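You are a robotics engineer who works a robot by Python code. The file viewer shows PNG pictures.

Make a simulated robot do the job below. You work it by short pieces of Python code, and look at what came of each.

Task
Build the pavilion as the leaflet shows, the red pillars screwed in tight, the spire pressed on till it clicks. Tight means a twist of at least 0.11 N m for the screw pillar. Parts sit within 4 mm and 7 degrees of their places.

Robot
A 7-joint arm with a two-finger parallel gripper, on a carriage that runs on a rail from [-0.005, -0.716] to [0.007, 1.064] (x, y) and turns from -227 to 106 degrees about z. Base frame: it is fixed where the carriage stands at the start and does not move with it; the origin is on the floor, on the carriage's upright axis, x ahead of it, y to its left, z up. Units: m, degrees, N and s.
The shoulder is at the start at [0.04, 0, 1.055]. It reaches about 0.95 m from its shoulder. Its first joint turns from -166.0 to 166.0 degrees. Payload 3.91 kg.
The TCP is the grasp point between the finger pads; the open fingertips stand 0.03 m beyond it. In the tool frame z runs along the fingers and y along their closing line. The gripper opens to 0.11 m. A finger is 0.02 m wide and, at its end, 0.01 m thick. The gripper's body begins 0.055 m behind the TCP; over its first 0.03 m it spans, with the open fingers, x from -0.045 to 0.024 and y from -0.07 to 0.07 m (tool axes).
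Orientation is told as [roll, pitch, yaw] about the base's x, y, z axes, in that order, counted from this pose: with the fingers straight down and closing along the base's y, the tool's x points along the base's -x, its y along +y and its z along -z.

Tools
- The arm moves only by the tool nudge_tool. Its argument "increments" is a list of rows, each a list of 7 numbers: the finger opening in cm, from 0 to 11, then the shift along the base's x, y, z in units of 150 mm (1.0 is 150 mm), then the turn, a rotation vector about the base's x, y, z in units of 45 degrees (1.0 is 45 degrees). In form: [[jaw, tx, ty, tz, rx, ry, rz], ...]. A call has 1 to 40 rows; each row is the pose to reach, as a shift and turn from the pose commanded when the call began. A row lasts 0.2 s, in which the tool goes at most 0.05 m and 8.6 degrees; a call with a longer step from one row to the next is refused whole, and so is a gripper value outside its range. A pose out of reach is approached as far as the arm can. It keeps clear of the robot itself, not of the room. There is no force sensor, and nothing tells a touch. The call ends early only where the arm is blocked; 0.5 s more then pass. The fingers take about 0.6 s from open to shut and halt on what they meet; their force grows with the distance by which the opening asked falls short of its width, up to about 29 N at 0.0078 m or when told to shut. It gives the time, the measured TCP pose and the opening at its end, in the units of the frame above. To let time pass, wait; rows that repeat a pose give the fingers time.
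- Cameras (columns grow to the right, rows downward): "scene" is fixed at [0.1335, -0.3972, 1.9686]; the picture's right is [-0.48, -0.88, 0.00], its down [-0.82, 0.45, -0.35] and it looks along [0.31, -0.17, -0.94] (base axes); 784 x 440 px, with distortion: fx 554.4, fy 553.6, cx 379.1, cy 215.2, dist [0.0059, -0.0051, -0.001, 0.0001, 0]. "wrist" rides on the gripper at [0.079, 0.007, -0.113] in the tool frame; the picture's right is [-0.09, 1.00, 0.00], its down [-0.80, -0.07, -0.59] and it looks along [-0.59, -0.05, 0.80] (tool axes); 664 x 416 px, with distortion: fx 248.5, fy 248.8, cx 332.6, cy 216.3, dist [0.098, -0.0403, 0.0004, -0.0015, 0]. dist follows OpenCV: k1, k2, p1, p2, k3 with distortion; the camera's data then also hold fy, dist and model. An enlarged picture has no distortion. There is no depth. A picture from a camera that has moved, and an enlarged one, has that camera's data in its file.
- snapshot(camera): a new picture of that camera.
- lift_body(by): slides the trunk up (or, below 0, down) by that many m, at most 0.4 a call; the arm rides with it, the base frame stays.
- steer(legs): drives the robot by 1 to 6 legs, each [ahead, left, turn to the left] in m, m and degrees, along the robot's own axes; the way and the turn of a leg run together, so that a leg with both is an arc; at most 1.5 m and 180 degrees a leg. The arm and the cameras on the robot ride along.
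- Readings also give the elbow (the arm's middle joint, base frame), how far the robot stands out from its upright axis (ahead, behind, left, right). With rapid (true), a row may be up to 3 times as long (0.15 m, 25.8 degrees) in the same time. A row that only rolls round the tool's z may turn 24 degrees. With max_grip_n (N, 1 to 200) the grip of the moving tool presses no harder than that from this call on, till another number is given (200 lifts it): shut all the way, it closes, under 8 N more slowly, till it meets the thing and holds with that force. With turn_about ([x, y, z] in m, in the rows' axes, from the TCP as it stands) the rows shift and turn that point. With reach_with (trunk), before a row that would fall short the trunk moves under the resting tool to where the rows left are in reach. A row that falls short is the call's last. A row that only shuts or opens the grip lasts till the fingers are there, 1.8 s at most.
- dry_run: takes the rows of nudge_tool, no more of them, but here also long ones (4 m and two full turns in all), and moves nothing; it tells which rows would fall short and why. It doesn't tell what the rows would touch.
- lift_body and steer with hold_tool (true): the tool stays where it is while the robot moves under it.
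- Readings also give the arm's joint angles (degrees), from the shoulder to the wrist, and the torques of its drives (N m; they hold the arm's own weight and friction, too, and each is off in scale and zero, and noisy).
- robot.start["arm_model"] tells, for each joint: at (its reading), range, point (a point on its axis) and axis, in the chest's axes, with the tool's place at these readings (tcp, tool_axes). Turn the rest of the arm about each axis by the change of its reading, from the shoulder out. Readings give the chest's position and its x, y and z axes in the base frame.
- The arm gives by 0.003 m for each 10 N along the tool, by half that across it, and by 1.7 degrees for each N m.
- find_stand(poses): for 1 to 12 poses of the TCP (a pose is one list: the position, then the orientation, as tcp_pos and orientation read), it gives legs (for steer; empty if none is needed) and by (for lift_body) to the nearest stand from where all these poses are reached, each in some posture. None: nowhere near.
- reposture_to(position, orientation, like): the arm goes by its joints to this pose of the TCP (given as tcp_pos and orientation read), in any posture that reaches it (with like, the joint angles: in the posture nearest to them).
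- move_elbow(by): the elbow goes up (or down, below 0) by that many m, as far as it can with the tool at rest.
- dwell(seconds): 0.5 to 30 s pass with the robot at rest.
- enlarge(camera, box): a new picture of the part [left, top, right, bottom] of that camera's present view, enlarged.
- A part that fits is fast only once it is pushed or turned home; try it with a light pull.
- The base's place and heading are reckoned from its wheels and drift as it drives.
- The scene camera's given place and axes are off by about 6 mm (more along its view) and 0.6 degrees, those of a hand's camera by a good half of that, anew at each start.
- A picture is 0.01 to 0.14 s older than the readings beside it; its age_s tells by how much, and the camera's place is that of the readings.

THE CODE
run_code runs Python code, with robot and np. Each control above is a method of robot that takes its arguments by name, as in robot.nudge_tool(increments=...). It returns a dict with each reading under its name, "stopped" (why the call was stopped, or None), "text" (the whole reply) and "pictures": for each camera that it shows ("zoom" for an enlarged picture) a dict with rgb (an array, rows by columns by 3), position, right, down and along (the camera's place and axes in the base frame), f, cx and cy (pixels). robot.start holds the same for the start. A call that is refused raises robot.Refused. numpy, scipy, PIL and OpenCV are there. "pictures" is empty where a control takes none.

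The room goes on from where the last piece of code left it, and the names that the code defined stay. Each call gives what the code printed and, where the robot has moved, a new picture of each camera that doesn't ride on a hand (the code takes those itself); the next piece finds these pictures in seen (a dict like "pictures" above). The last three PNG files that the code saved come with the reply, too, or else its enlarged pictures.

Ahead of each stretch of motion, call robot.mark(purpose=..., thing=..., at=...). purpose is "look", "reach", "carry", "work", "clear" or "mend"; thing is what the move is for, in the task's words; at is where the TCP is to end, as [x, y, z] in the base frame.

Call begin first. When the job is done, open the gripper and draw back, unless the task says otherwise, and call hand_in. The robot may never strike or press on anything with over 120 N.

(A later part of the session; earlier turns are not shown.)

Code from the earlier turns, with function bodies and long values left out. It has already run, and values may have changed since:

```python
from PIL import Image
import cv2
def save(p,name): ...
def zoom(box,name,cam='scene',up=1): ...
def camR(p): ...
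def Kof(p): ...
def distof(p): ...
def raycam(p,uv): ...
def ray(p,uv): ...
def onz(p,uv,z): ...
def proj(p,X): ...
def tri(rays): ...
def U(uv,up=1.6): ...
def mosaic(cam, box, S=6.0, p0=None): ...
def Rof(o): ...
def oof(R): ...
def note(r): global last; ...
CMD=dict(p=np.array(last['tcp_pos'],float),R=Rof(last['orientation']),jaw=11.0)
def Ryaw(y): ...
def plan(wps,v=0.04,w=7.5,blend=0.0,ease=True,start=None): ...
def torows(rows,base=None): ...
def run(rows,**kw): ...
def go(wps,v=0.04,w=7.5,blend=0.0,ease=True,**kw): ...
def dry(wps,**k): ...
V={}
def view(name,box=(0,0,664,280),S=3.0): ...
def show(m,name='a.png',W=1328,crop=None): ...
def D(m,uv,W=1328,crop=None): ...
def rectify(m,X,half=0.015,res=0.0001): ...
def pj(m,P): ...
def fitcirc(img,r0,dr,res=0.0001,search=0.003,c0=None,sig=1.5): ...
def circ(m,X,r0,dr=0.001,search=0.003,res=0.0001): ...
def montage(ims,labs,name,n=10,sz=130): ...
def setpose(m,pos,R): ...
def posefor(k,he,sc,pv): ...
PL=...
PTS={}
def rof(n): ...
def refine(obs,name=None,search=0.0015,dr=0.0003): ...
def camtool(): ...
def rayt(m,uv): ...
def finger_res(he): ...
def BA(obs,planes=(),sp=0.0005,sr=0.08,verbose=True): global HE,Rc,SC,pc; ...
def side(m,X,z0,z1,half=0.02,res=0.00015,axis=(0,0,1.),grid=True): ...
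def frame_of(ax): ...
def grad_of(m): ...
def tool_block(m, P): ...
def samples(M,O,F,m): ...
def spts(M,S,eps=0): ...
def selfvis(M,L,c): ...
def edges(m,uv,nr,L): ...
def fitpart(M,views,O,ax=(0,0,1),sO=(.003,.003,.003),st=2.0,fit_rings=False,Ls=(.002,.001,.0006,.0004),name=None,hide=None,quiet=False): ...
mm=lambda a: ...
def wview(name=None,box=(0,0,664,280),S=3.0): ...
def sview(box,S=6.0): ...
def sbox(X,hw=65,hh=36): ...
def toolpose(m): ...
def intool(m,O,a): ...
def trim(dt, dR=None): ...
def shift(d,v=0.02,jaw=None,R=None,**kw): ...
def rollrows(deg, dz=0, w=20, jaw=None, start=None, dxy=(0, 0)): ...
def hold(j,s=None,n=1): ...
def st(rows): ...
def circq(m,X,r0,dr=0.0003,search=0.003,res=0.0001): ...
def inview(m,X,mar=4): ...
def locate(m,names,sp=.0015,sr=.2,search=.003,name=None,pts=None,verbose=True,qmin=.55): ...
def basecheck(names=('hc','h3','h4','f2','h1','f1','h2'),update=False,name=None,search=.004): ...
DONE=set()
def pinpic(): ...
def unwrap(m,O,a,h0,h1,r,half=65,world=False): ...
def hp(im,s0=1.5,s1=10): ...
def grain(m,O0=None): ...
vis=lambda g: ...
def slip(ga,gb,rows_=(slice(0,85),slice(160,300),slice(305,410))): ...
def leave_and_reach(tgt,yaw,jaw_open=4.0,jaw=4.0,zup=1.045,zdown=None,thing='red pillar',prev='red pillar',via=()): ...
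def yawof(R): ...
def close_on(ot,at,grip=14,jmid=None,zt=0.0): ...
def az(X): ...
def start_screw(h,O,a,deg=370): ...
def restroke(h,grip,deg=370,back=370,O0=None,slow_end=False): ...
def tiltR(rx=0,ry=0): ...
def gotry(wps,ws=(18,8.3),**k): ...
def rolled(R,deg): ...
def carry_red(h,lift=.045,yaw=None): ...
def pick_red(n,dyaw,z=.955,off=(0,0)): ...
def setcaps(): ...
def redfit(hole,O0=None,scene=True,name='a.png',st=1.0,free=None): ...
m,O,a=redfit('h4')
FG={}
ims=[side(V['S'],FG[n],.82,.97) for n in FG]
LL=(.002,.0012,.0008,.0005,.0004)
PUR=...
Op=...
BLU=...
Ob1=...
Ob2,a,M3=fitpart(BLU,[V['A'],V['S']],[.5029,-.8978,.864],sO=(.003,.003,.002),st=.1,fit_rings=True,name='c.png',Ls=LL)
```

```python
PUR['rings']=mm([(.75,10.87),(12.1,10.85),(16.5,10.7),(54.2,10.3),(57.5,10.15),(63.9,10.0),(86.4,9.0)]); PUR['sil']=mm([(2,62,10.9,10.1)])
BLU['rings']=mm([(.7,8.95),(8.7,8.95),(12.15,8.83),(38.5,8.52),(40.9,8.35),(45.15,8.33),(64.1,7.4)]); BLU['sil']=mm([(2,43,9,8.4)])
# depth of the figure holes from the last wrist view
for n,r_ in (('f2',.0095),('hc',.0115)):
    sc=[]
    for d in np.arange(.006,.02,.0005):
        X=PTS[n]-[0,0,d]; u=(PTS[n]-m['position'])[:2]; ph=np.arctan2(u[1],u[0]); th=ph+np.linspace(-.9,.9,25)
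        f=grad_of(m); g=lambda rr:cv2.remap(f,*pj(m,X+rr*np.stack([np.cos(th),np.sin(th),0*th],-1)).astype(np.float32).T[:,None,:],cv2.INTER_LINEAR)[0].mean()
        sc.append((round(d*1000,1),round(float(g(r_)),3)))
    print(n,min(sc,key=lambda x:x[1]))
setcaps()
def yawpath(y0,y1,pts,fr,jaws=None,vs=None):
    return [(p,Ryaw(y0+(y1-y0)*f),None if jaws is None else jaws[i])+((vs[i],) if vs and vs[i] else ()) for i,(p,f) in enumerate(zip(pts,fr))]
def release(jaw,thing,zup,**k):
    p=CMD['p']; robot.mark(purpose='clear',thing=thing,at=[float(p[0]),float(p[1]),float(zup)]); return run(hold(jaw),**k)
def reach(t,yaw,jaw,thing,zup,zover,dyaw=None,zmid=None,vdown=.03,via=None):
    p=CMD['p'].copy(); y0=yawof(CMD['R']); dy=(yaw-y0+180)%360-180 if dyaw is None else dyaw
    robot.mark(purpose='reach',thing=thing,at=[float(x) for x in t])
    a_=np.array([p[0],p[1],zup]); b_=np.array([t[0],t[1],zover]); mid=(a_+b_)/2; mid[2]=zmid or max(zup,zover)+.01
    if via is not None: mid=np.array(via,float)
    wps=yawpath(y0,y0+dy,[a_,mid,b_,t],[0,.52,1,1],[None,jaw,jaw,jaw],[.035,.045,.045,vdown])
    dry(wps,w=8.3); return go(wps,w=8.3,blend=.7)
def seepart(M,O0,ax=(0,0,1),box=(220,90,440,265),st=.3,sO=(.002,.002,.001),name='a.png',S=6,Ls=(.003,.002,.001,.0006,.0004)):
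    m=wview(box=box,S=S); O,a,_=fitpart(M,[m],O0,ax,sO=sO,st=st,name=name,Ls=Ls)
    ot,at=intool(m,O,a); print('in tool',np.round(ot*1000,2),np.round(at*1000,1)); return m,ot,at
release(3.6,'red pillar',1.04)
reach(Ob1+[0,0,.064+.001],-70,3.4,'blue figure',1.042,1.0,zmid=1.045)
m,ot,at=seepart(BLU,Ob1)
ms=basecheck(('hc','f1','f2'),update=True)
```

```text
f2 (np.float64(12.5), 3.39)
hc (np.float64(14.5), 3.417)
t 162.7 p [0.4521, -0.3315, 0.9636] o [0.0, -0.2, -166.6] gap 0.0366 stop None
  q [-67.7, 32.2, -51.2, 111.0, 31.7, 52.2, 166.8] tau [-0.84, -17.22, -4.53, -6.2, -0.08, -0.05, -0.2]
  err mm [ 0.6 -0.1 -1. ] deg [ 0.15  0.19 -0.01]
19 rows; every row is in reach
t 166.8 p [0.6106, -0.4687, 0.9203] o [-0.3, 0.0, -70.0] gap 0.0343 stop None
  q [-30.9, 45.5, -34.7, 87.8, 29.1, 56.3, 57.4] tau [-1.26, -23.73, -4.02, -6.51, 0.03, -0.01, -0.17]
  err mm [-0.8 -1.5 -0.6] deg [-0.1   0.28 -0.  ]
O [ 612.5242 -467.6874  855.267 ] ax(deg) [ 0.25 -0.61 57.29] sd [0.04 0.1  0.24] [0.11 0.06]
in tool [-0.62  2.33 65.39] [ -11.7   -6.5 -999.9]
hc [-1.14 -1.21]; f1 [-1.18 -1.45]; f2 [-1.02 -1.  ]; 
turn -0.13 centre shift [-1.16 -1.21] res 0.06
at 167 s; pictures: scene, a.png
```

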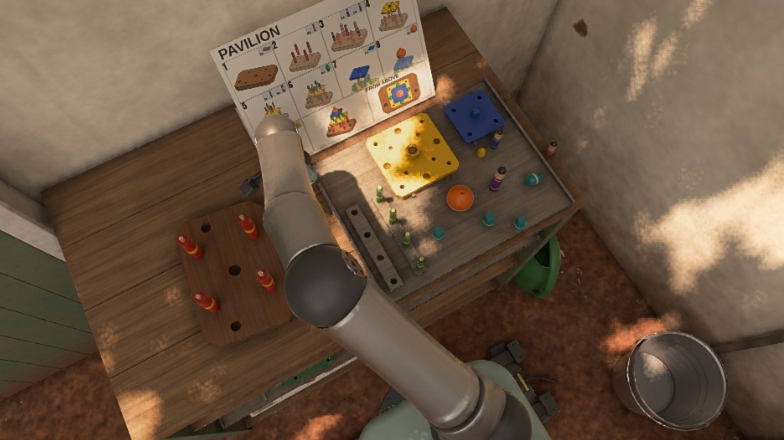

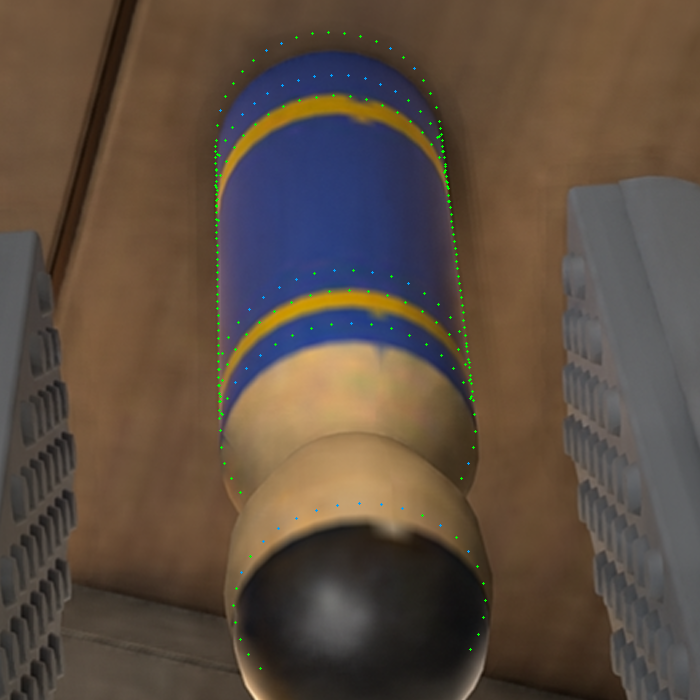

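```python
def coarse(M,m,O,ax=(0,0,1),rng=.005,step=.00025,hide=None):
    F=frame_of(ax); O=np.array(O,float); S=samples(M,O,F,m); Lp=spts(M,S); P=O+Lp@F.T
    vis=selfvis(M,Lp,F.T@(m['position']-O))&~tool_block(m,P)
    if hide is not None: vis&=~hide(m,P)
    S=S[vis];P=P[vis]; uv=pj(m,P); tg=pj(m,O+spts(M,S,.01)@F.T)-uv; tg/=np.linalg.norm(tg,axis=1)[:,None]+1e-12; nr=np.stack([tg[:,1],-tg[:,0]],-1)
    f=cv2.GaussianBlur(grad_of(m),(0,0),1.0); gy,gx=np.gradient(f,axis=(0,1)); g=np.arange(-rng,rng+1e-9,step)
    sh=np.array([(a*F[:,0]+b*F[:,1]) for a in g for b in g]); q=pj(m,(P[None]+sh[:,None]).reshape(-1,3)).reshape(len(sh),len(P),2).astype(np.float32)
    G=cv2.remap(gx,q[...,0],q[...,1],cv2.INTER_LINEAR)*nr[None,:,0,None]+cv2.remap(gy,q[...,0],q[...,1],cv2.INTER_LINEAR)*nr[None,:,1,None]
    sc=np.sqrt(np.minimum(np.linalg.norm(G,axis=-1),.08)).mean(1); return O+sh[sc.argmax()]
def seepart(M,O0,ax=(0,0,1),box=(220,90,440,265),st=.3,sO=(.002,.002,.001),name='a.png',S=6,m=None,rng=.005):
    m=m or wview(box=box,S=S); O1=coarse(M,m,O0,ax,rng); O,a,_=fitpart(M,[m],O1,ax,sO=sO,st=st,name=name,Ls=(.0008,.0006,.0004,.0004))
    ot,at=intool(m,O,a); print('in tool',np.round(ot*1000,2),np.round(at*1000,1)); return m,ot,at
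setcaps()
m,ot,at=seepart(BLU,Ob1,m=m)
```

```text
O [ 612.7935 -468.4086  857.2779] ax(deg) [ 0.06 -0.07 57.3 ] sd [0.04 0.08 0.22] [0.07 0.04]
in tool [-1.39  2.32 63.38] [   -1.8    -6.4 -1000. ]
at 167 s; pictures: a.png
```

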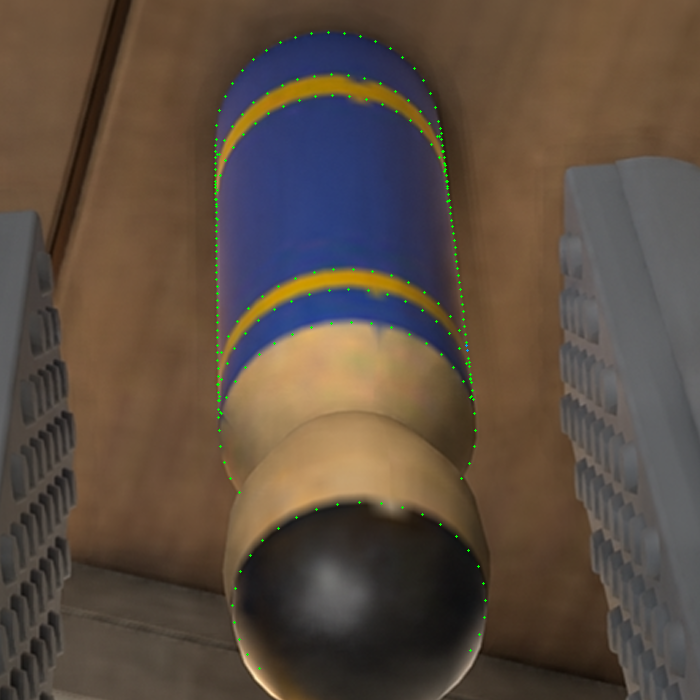

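```python
BASELM=['hc','f1','f2','c1','c2','c3','c4']
def carry(e,yaw,thing,zlift,zover,dyaw=None,via=None,tilt=(0,0),vlift=.025):
    p=CMD['p'].copy(); y0=yawof(CMD['R']); dy=(yaw-y0+180)%360-180 if dyaw is None else dyaw
    robot.mark(purpose='carry',thing=thing,at=[float(x) for x in e])
    a_=np.array([p[0],p[1],zlift]); b_=np.array([e[0],e[1],zover]); mid=(a_+b_)/2; mid[2]=max(zlift,zover)+.005
    if via is not None: mid=np.array(via,float)
    wps=yawpath(y0,y0+dy,[a_,mid,b_,e],[0,.52,1,1],[0,0,0,0],[vlift,.042,.042,.02])
    wps=[wps[0][:1]+(CMD['R'],)+wps[0][2:]]+[w_[:1]+(tiltR(*tilt)@w_[1],)+w_[2:] for w_ in wps[1:]]
    dry(wps,w=8.3); return go(wps,w=8.3,blend=.7)
def hoverfit(M,inh,lm,tgt,ax_t=(0,0,-1),st=1.5,scene=False,hide=None,sO=(.002,.002,.001)):
    global mw
    mw=wview(box=(0,0,664,280),S=4); locate(mw,lm,name='c.png',search=.004)
    m=wview(box=(250,110,420,265),S=6); setpose(m,mw['position'],camR(mw))
    p,R=toolpose(m); ax=R@np.array(ax_t,float); O1=coarse(M,m,p+R@np.array(inh),ax,.003)
    vs=[m]+([sview(sbox(O1))] if scene else [])
    O,a,_=fitpart(M,vs,O1,ax,sO=sO,st=st,name='a.png',Ls=(.0008,.0006,.0004,.0004),hide=hide)
    print('O-target mm',np.round((O-tgt)*1000,2),'in tool',*[np.round(x*1000,2) for x in intool(m,O,a)],'tool',p,np.round(oof(R),2),'cmd',CMD['p']); show(mw,'b.png')
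    return m,O,a
close_on(ot,at,grip=10,zt=.025)
carry(PTS['f1']+[0,0,.064+.028],0,'blue figure',.975,.99)
m,O,a=hoverfit(BLU,[0,0,.0635],BASELM,PTS['f1'])
```

```text
t 168.6 p [0.6137, -0.4691, 0.9205] o [0.4, 0.0, -69.9] gap 0.0159 stop None
  q [-30.7, 45.4, -34.6, 87.9, 29.4, 55.6, 57.1] tau [-0.96, -24.3, -4.52, -6.77, -0.03, -0.05, -0.23]
  err mm [-0.2 -1.2 -0.4] deg [-0.09 -0.07  0.1 ]
14 rows; every row is in reach
t 171.9 p [0.6276, -0.2664, 0.977] o [0.0, 0.0, 0.0] gap 0.0159 stop None
  q [-35.8, 48.9, -19.3, 64.7, 15.5, 68.7, 16.8] tau [-0.49, -27.37, -1.57, -7.72, 0.06, -0.03, -0.24]
  err mm [ 1.1 -0.  -1.6] deg [ 0.  0. -0.]
locate d [-1.24  0.16  0.31] [ 0.05 -0.02 -0.01] {'f1': 0.01, 'c1': 0.0, 'c2': 0.0}
O [ 624.7534 -265.6913  913.3247] ax(deg) [-0.09  0.42 57.29] sd [0.11 0.02 0.28] [0.04 0.08]
O-target mm [-1.79  0.66 26.69] in tool [-0.21 -0.21 63.57] [  -0.53    7.63 -999.97] tool [ 0.6244 -0.2655  0.9769] [ 0.02 -0.13 -0.07] cmd [ 0.6265 -0.2664  0.9786]
at 172 s; pictures: scene, c.png, a.png, b.png
```

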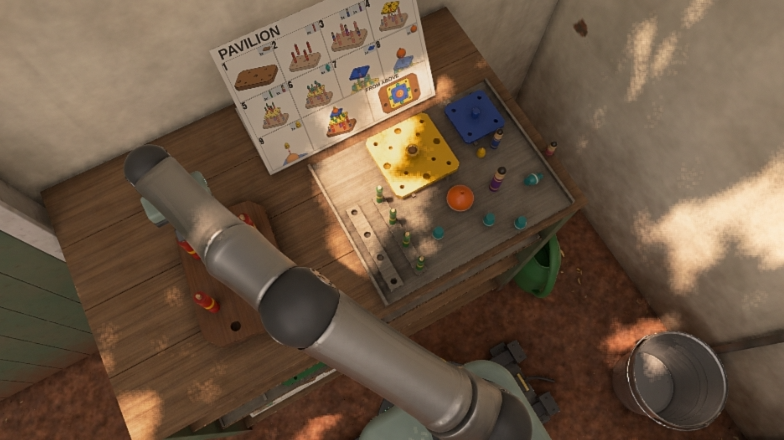

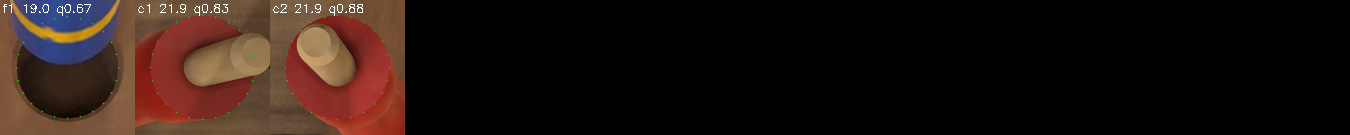

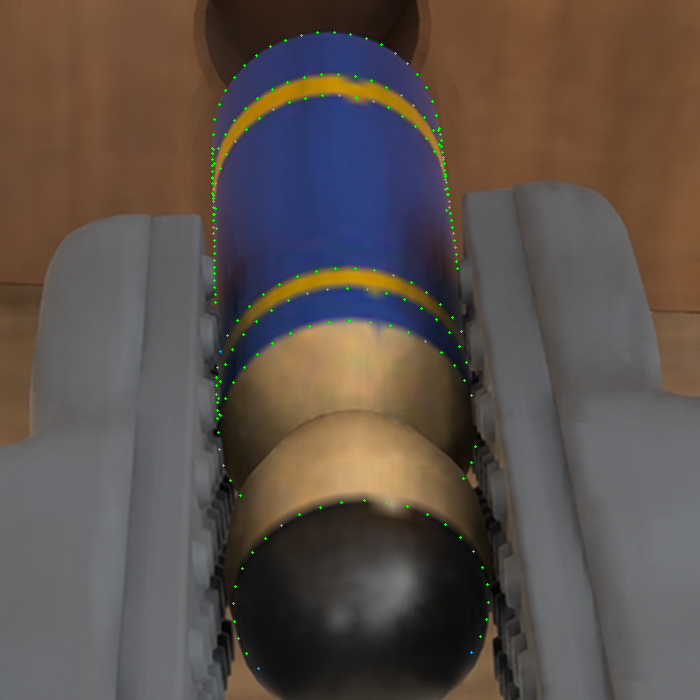

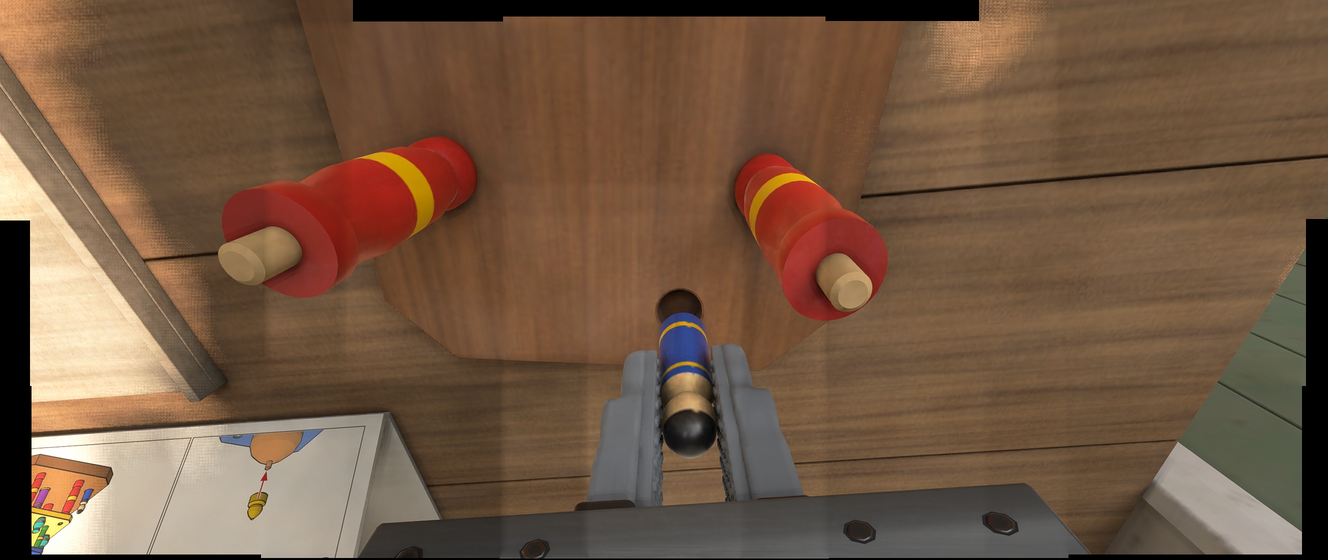

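```python
def insert(d,depth,thing,above=.004,v1=.012,v2=.006,R=None):
    e=CMD['p']+[-d[0],-d[1],-d[2]-depth]; robot.mark(purpose='carry',thing=thing,at=[float(x) for x in e])
    return go([(CMD['p']+[-d[0],-d[1],-d[2]+above],R,0,v1),(e,None,0,v2)])
def check(M,inh,lm,tgt,**k): return hoverfit(M,inh,lm,tgt,**k)
insert(O-PTS['f1'],.013,'blue figure')
m,O,a=hoverfit(BLU,[0,0,.0635],BASELM,PTS['f1'],hide=lambda m,P:P[:,2]<.888)
```

```text
t 173.5 p [0.6278, -0.2677, 0.9379] o [0.0, 0.0, -0.1] gap 0.0159 stop None
  q [-35.3, 51.3, -18.5, 66.5, 15.9, 64.5, 16.3] tau [-0.54, -26.58, -1.73, -7.43, -0.09, 0.04, -0.28]
  err mm [-0.5 -0.7 -1. ] deg [ 0.   0.  -0.1]
locate d [-1.31  1.28  0.11] [0.   0.03 0.07] {'c1': 0.0, 'c2': 0.01}
O [ 626.1525 -266.7679  874.0229] ax(deg) [ 0.13  0.06 57.3 ] sd [0.15 0.04 0.38] [0.06 0.19]
O-target mm [ -0.39  -0.41 -12.61] in tool [-0.09 -0.03 64.15] [  -4.47    2.64 -999.99] tool [ 0.6259 -0.2668  0.9382] [ 0.1  -0.13 -0.08] cmd [ 0.6283 -0.267   0.9389]
at 173 s; pictures: scene, c.png, a.png, b.png
```

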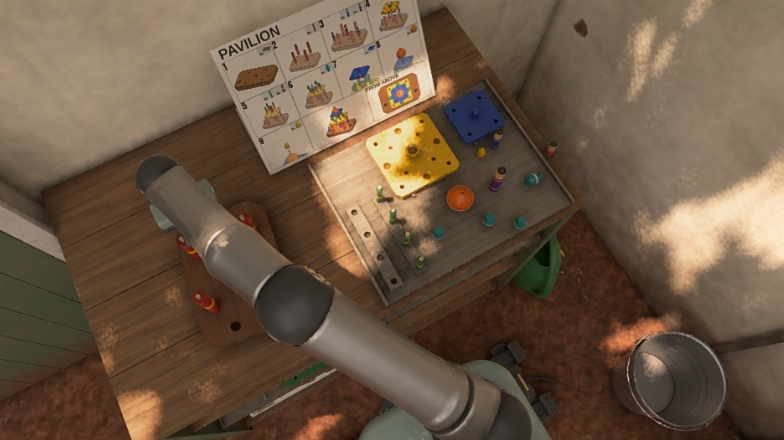

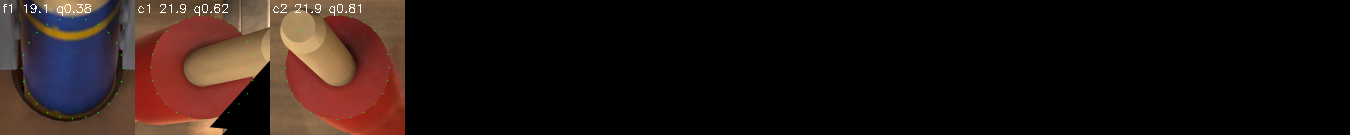

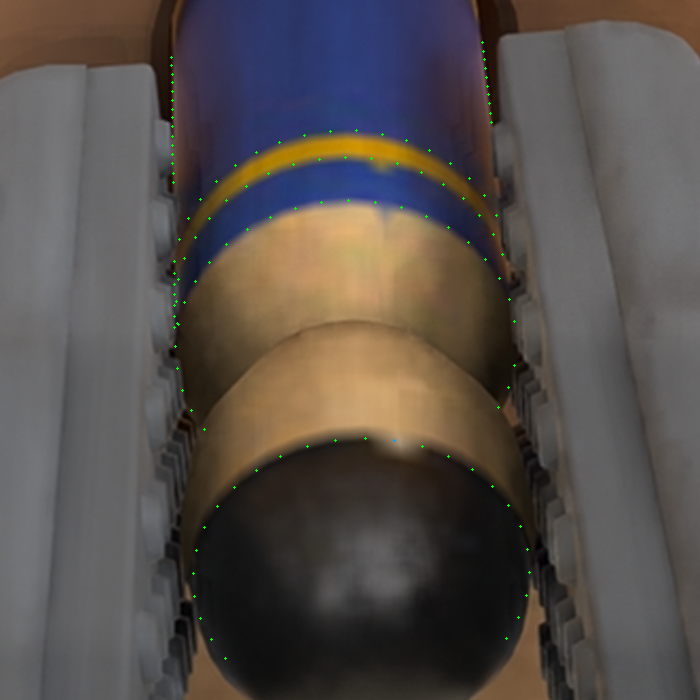

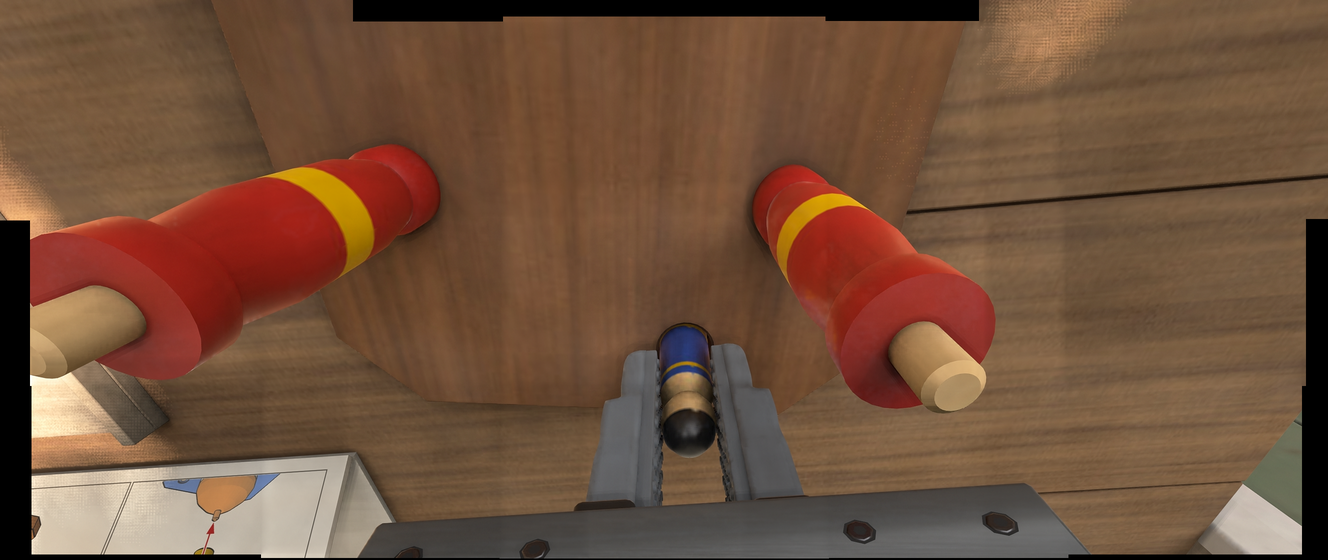

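```python
DONE.add('f1'); BASELM.remove('f1')
release(3.0,'blue figure',1.03)
reach(Ob2+[0.0005,0,.065],80,3.2,'blue figure',1.03,1.0,zmid=1.04)
m,ot,at=seepart(BLU,Ob2)
mw=wview('E',S=4); show(mw,'b.png')
```

```text
t 174.0 p [0.6289, -0.269, 0.9367] o [0.0, 0.0, -0.1] gap 0.0302 stop None
  q [-35.3, 51.4, -18.5, 66.6, 15.9, 64.4, 16.3] tau [-1.09, -27.89, -1.91, -7.56, -0.1, -0.06, -0.19]
  err mm [ 0.6 -2.  -2.2] deg [ 0.   0.  -0.1]
22 rows; every row is in reach
t 178.9 p [0.5039, -0.8996, 0.9273] o [0.0, -0.1, 80.2] gap 0.0311 stop None
  q [29.3, 41.0, -11.0, 86.5, 9.1, 53.3, -123.6] tau [-1.29, -24.08, -0.7, -7.0, -0.03, -0.08, -0.21]
  err mm [-0.1 -1.6 -1.6] deg [ 0.1  -0.02  0.2 ]
O [ 504.4985 -897.4356  865.1714] ax(deg) [ 0.02 -0.01 57.3 ] sd [0.03 0.09 0.24] [0.07 0.04]
in tool [-0.81  0.2  62.79] [   -0.6    -0.5 -1000. ]
at 179 s; pictures: scene, a.png, b.png
```

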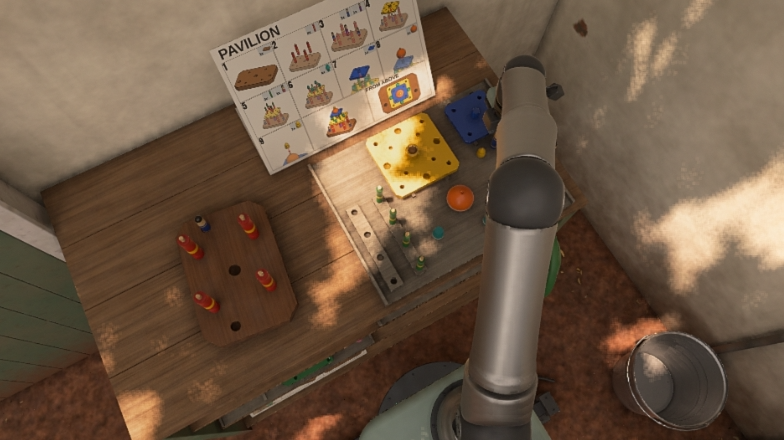

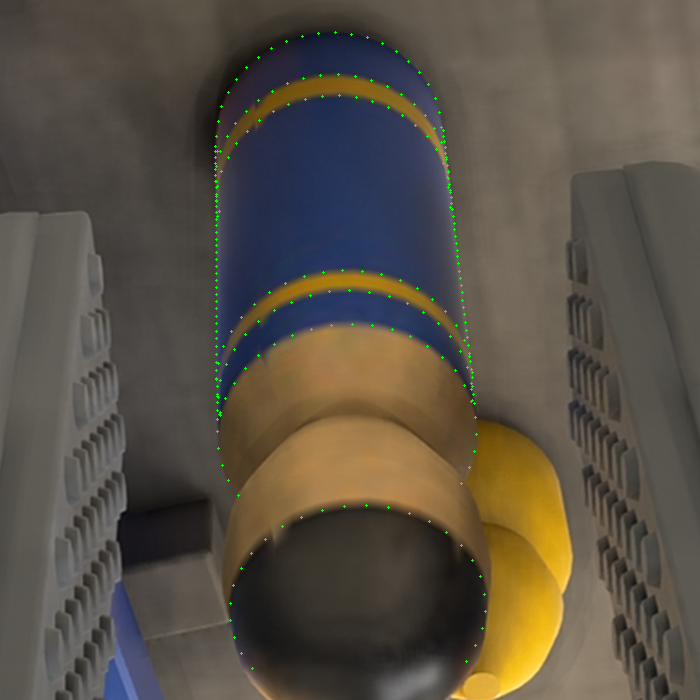

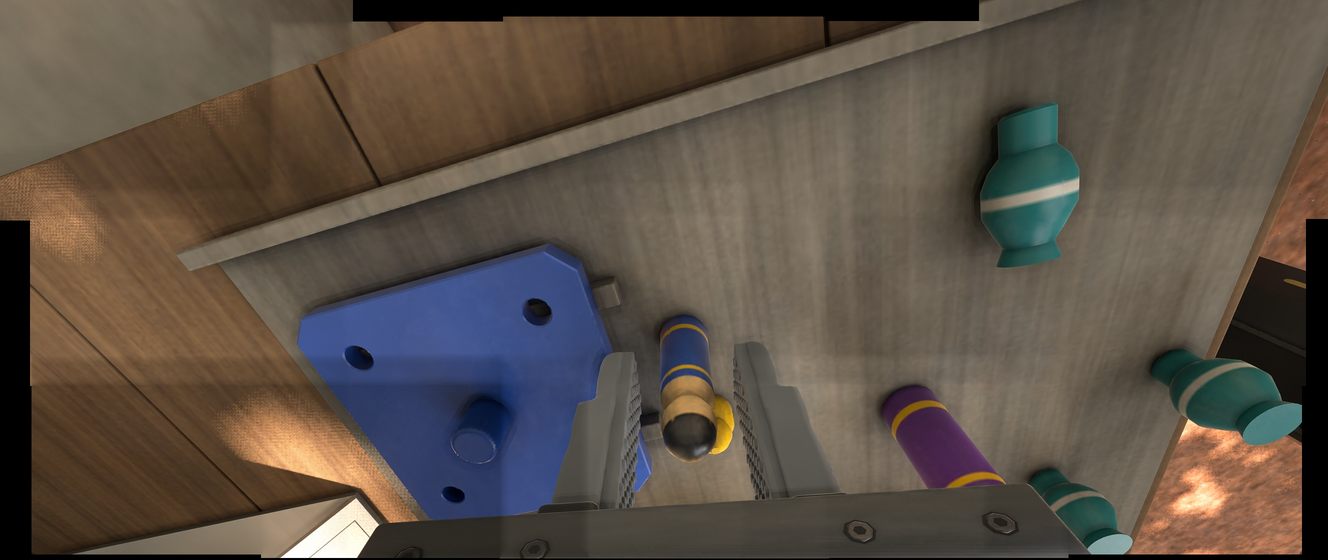

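```python
close_on(ot,at,grip=10,zt=.025)
carry(PTS['f2']+[0.0008,-.0006,.063+.029],165,'blue figure',1.03,1.02,via=[0.39,-0.43,1.04],vlift=.035)
m,O,a=hoverfit(BLU,[0,0,.063],BASELM,PTS['f2'])
```

```text
t 180.4 p [0.504, -0.8995, 0.9271] o [0.0, -0.1, 80.2] gap 0.016 stop None
  q [29.3, 41.0, -11.0, 86.5, 9.1, 53.3, -123.6] tau [-0.93, -24.72, -0.51, -7.42, -0.05, -0.06, -0.23]
  err mm [ 0.  -2.3 -1.8] deg [ 0.13 -0.05  0.2 ]
24 rows; every row is in reach
t 186.4 p [0.4137, -0.2395, 0.9788] o [0.0, 0.2, 164.8] gap 0.0159 stop None
  q [-22.6, 25.1, 21.0, 106.5, -11.5, 50.5, -116.0] tau [-1.16, -19.37, 3.11, -6.88, -0.1, -0.05, -0.19]
  err mm [ 0.3 -1.2  0.1] deg [-0.05 -0.19 -0.2 ]
locate d [-0.66 -0.33 -0.26] [-0.08  0.01  0.04] {'f2': 0.01, 'c3': 0.0, 'c4': 0.0}
O [ 412.0349 -238.4338  913.9096] ax(deg) [-0.29  0.23 57.29] sd [0.13 0.04 0.36] [0.05 0.09]
O-target mm [-0.54 -0.73 27.22] in tool [-1.04  0.05 63.93] [  -6.01   -0.5  -999.98] tool [ 0.4131 -0.2385  0.9778] [  0.12  -0.   164.88] cmd [ 0.4134 -0.2383  0.9787]
at 186 s; pictures: scene, c.png, a.png, b.png
```

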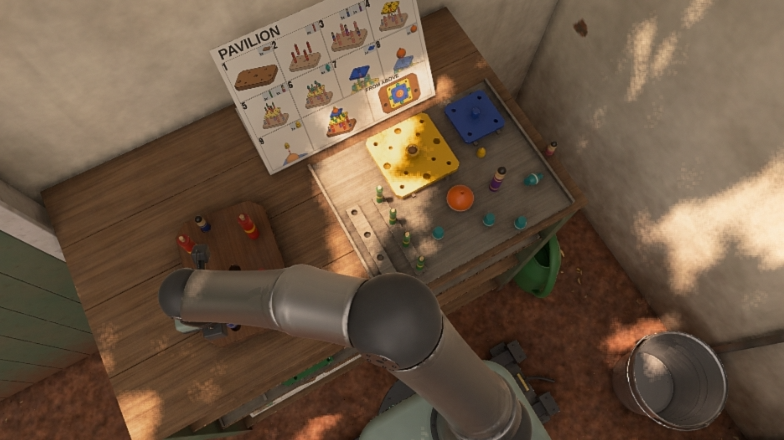

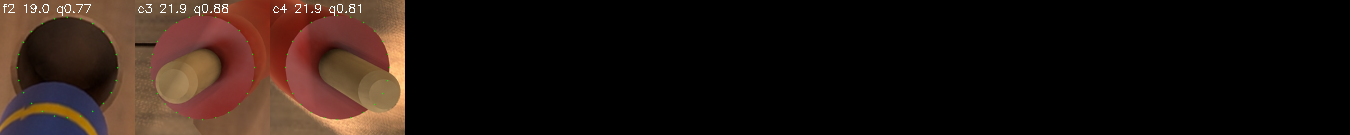

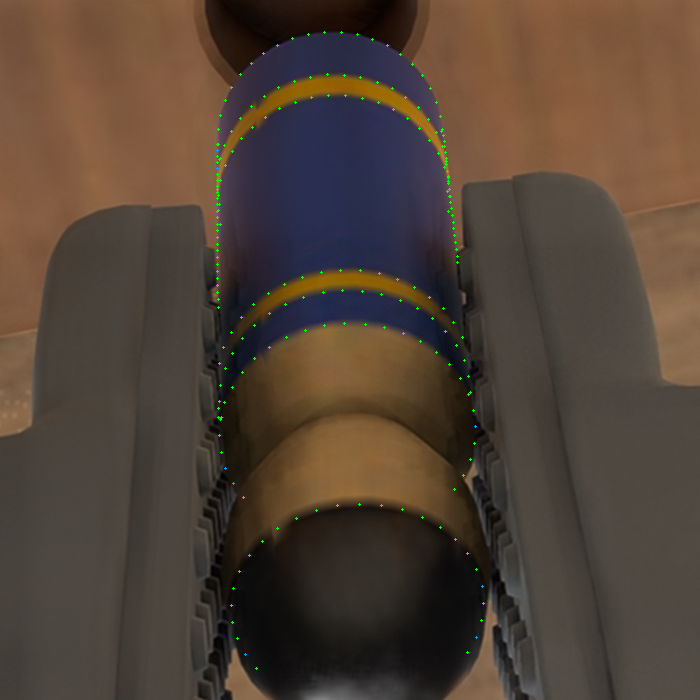

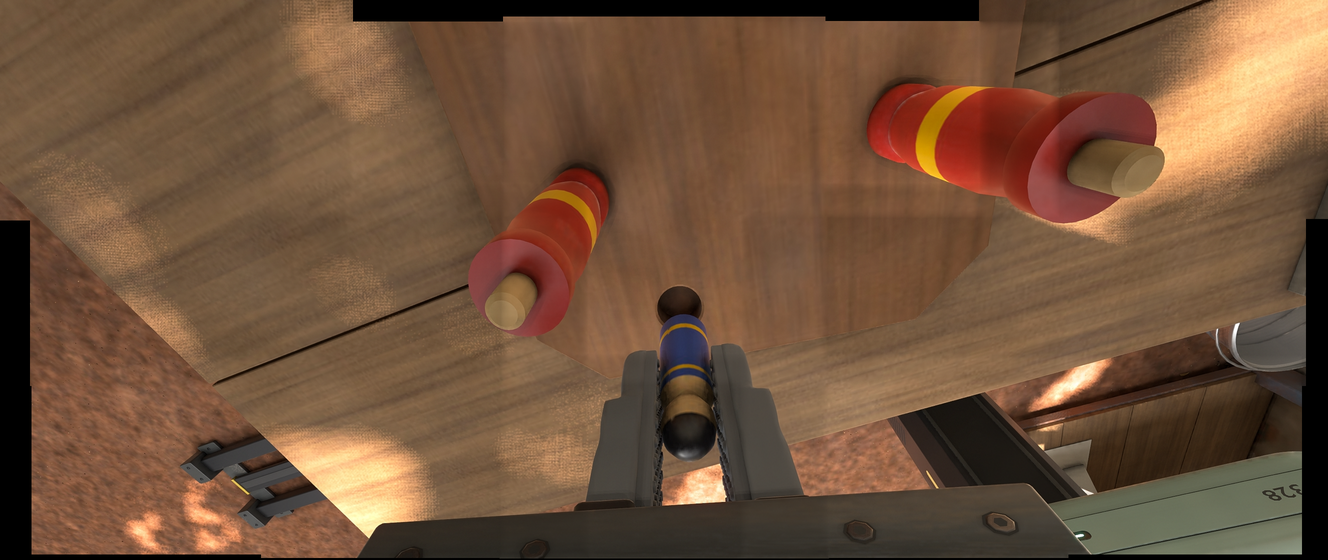

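```python
insert(O-PTS['f2'],.0128,'blue figure')
m,O,a=hoverfit(BLU,[-.001,0,.0635],BASELM,PTS['f2'],hide=lambda m,P:P[:,2]<.888,st=.3)
assert O[2]-PTS['f2'][2]<-.010
DONE.add('f2'); BASELM.remove('f2')
release(3.0,'blue figure',1.03)
reach(Op+[0.0005,0,.079],82,3.6,'purple figure',1.03,1.02,via=[.40,-.45,1.045])
m,ot,at=seepart(PUR,Op)
mw=wview('F',S=4); show(mw,'b.png')
```

```text
t 188.1 p [0.4139, -0.2378, 0.9374] o [0.1, 0.1, 164.8] gap 0.0159 stop None
  q [-23.6, 28.9, 20.1, 108.2, -13.6, 45.3, -114.2] tau [-1.14, -19.81, 3.31, -6.59, -0.12, -0.04, -0.19]
  err mm [-0.  -0.2 -1.3] deg [-0.12 -0.07 -0.2 ]
locate d [-0.93 -0.43  0.08] [-0.01  0.02  0.02] {'c3': 0.0}
O [ 412.4145 -237.1465  874.2572] ax(deg) [-0.1   0.15 57.3 ] sd [0.16 0.06 0.32] [0.07 0.15]
O-target mm [ -0.16   0.56 -12.44] in tool [-0.41  0.08 62.36] [   -0.46    -0.86 -1000.  ] tool [ 0.4127 -0.2371  0.9366] [  0.07   0.11 164.93] cmd [ 0.4139 -0.2376  0.9387]
t 188.7 p [0.4139, -0.2378, 0.9374] o [0.1, 0.1, 164.8] gap 0.0301 stop None
  q [-23.6, 28.9, 20.1, 108.2, -13.6, 45.2, -114.2] tau [-0.93, -19.45, 3.48, -6.49, -0.04, 0.01, -0.22]
  err mm [-0.  -0.2 -1.3] deg [-0.12 -0.07 -0.2 ]
22 rows; every row is in reach
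t 193.6 p [0.4201, -0.8429, 0.9434] o [-0.2, 0.0, 82.3] gap 0.036 stop None
  q [27.1, 27.1, -12.8, 109.0, 8.3, 44.6, -127.0] tau [-1.08, -19.87, -0.48, -6.42, -0.12, -0.01, -0.2]
  err mm [-0.2 -0.4  0.5] deg [-0.03 -0.2   0.3 ]
O [ 419.7615 -842.4896  865.1706] ax(deg) [-0.09 -0.18 57.3 ] sd [0.02 0.06 0.19] [0.05 0.02]
in tool [ 0.7  -1.08 76.97] [    4.6    -2.6 -1000. ]
at 194 s; pictures: scene, c.png, a.png, b.png
```

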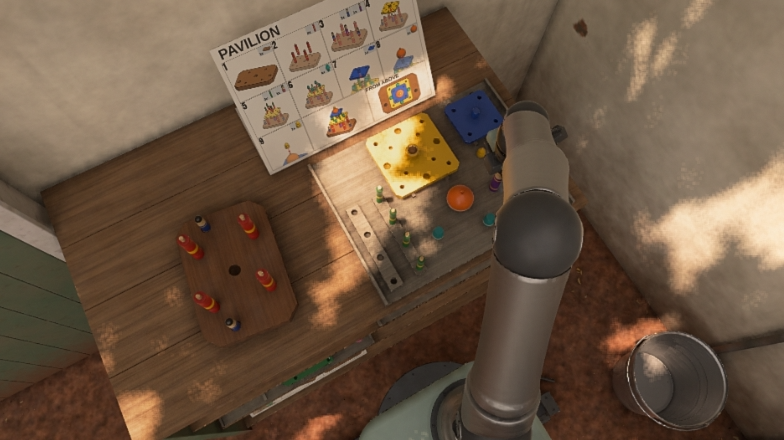

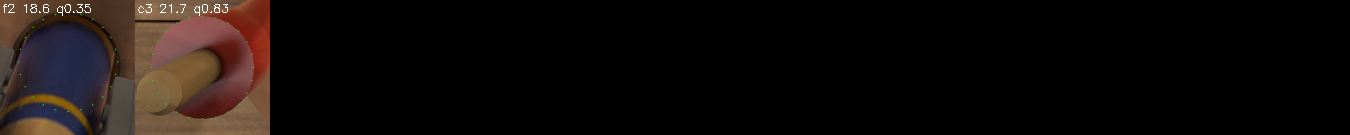

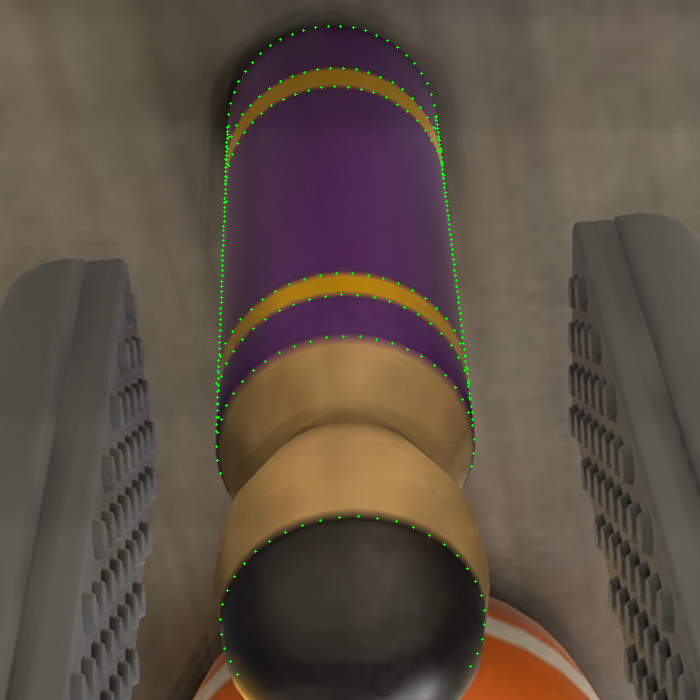

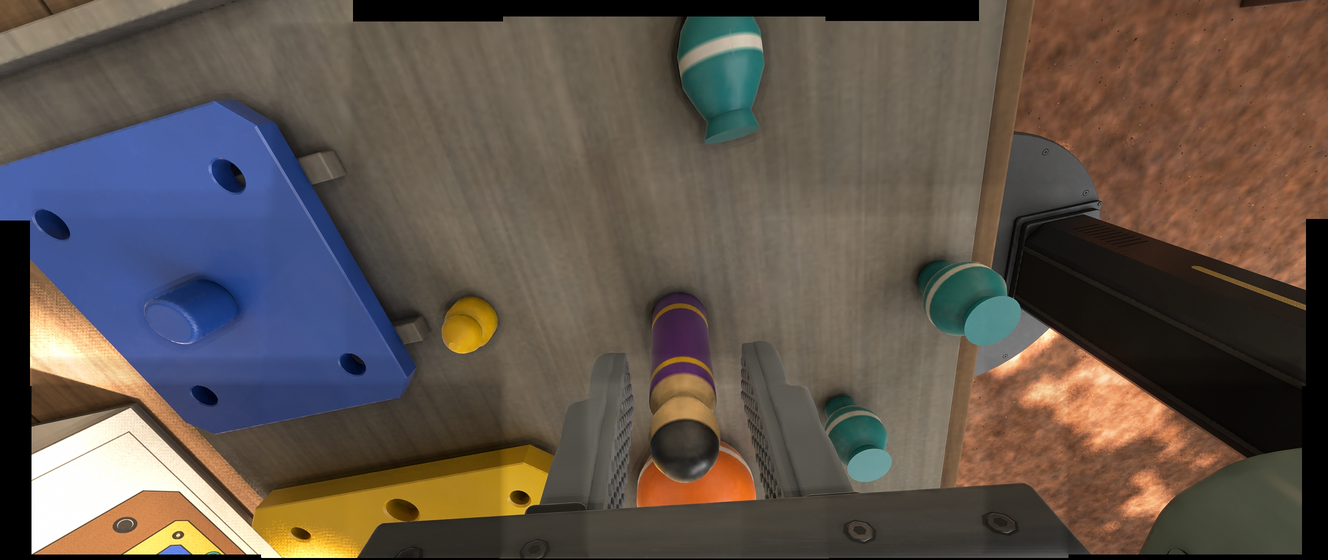

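```python
close_on(ot,at,grip=10,zt=.025)
carry(PTS['hc']+[0.0008,-.0004,.077+.032],82.4,'purple figure',1.04,1.045,vlift=.035)
m,O,a=hoverfit(PUR,[0,0,.077],BASELM,PTS['hc'])
```

```text
t 195.3 p [0.4215, -0.844, 0.9425] o [0.1, -0.1, 82.0] gap 0.0198 stop None
  q [27.0, 27.5, -12.8, 108.4, 8.3, 45.1, -126.6] tau [-0.79, -19.79, -0.36, -6.78, -0.06, -0.04, -0.18]
  err mm [ 0.2 -0.4 -0.4] deg [-0.17 -0.02  0.  ]
21 rows; every row is in reach
t 199.9 p [0.5158, -0.2817, 0.9946] o [0.0, 0.2, 82.5] gap 0.0198 stop None
  q [-25.4, 30.6, 5.3, 92.4, -3.3, 57.3, -50.9] tau [-0.82, -21.99, 1.85, -7.48, -0.05, -0.05, -0.18]
  err mm [-0.6  0.4 -1. ] deg [-0.2   0.03  0.1 ]
locate d [-1.39 -0.82  0.61] [ 0.    0.11 -0.01] {'hc': 0.0, 'c1': 0.0, 'c4': 0.0}
O [ 513.6366 -282.0651  918.1838] ax(deg) [ 0.16 -0.03 57.3 ] sd [0.02 0.06 0.18] [0.05 0.03]
O-target mm [-1.95 -0.32 31.55] in tool [ 0.41  0.12 76.44] [    2.55    -0.58 -1000.  ] tool [ 0.514  -0.2815  0.9946] [ 0.13  0.13 82.35] cmd [ 0.5164 -0.2821  0.9956]
at 200 s; pictures: scene, c.png, a.png, b.png
```

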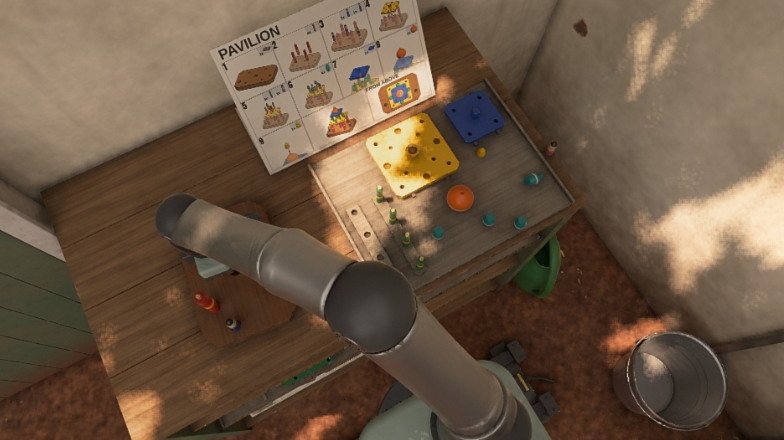

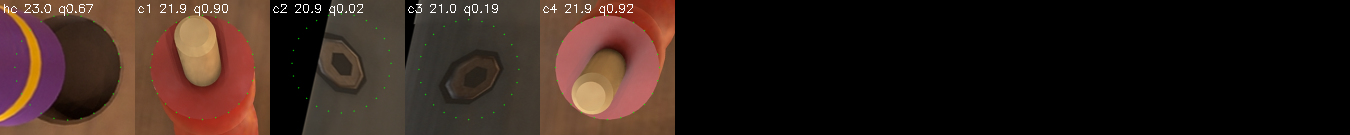

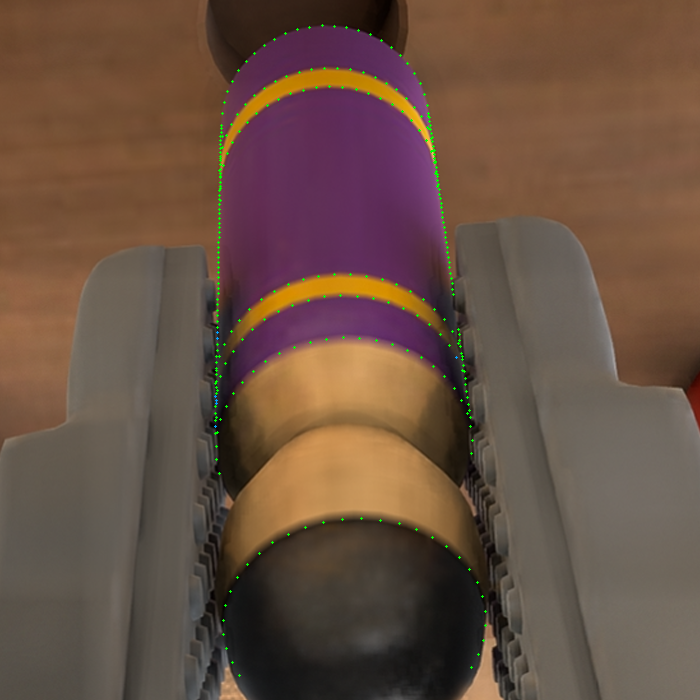

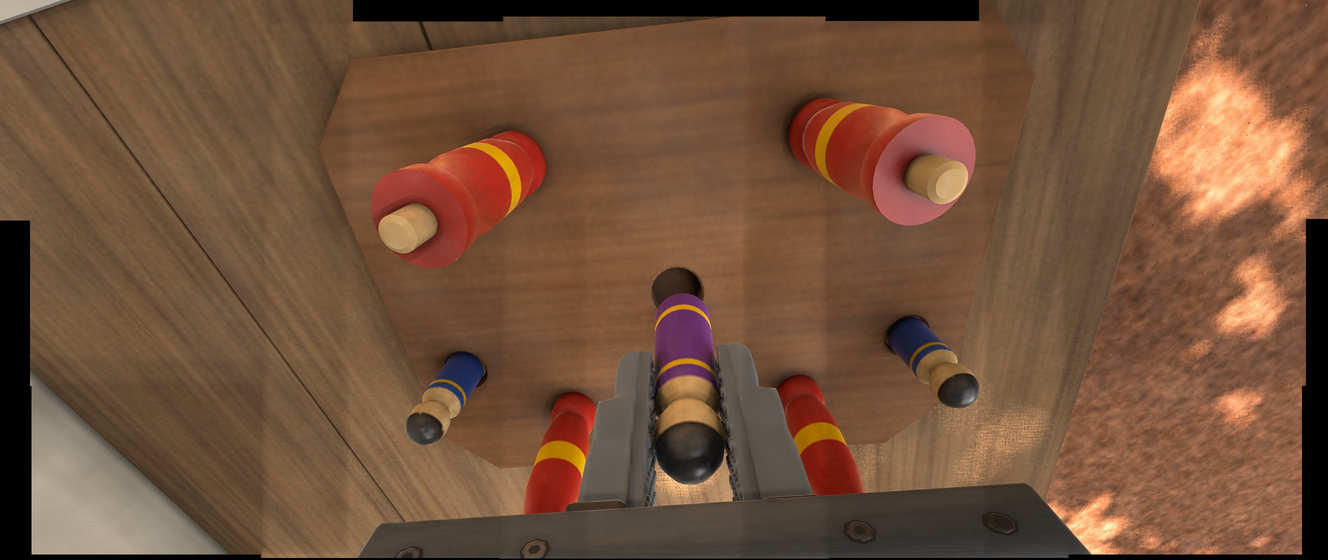

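```python
insert(O-PTS['hc'],.0148,'purple figure')
m,O,a=hoverfit(PUR,[0,0,.077],BASELM,PTS['hc'],hide=lambda m,P:P[:,2]<.888,st=.3)
Yc=np.mean([PTS[f'yc{i}'] for i in (1,2,3,4)],0); print(Yc,[np.round((PTS[n]-Yc)*1000,2) for n in PL[1]])
ims=[side(V[k],Yc,.87,.93,half=.025) for k in 'SBC']
Image.fromarray(np.hstack(ims)).save('c.png')
```

```text
t 201.6 p [0.5187, -0.2829, 0.9515] o [0.0, 0.1, 82.5] gap 0.0198 stop None
  q [-25.3, 34.1, 5.3, 94.1, -3.8, 52.0, -50.6] tau [-0.76, -17.73, 1.61, -5.47, -0.07, -0.15, -0.23]
  err mm [ 0.4 -1.1  2.2] deg [-0.1   0.01  0.1 ]
locate d [-1.04 -0.12 -0.63] [-0.01  0.02  0.06] {'c1': 0.0, 'c4': 0.0}
O [ 516.2082 -282.6453  875.7061] ax(deg) [ 0.2  -0.05 57.3 ] sd [0.03 0.07 0.21] [0.07 0.03]
O-target mm [  0.62  -0.9  -10.93] in tool [ 0.61  0.23 75.98] [    1.36    -2.83 -1000.  ] tool [ 0.5166 -0.282   0.9517] [ 0.04  0.06 82.32] cmd [ 0.5183 -0.2818  0.9493]
[ 0.5673 -0.7234  0.8856] [array([-58.27, -57.71,   0.04]), array([-57.7 ,  58.31,  -0.  ]), array([58.3 , 57.7 , -0.07]), array([ 57.67, -58.3 ,   0.04]), array([-34.17, -33.83,  -0.01]), array([-33.83,  34.12,   0.04]), array([34.16, 33.87, -0.07]), array([ 33.77, -34.22,  -0.04]), array([ -0.34, -61.99,  -0.03]), array([-62.02,   0.3 ,  -0.07]), array([ 0.28, 62.  , -0.1 ]), array([61.89, -0.32, -0.05])]
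at 202 s; pictures: scene, a.png, b.png, c.png
```

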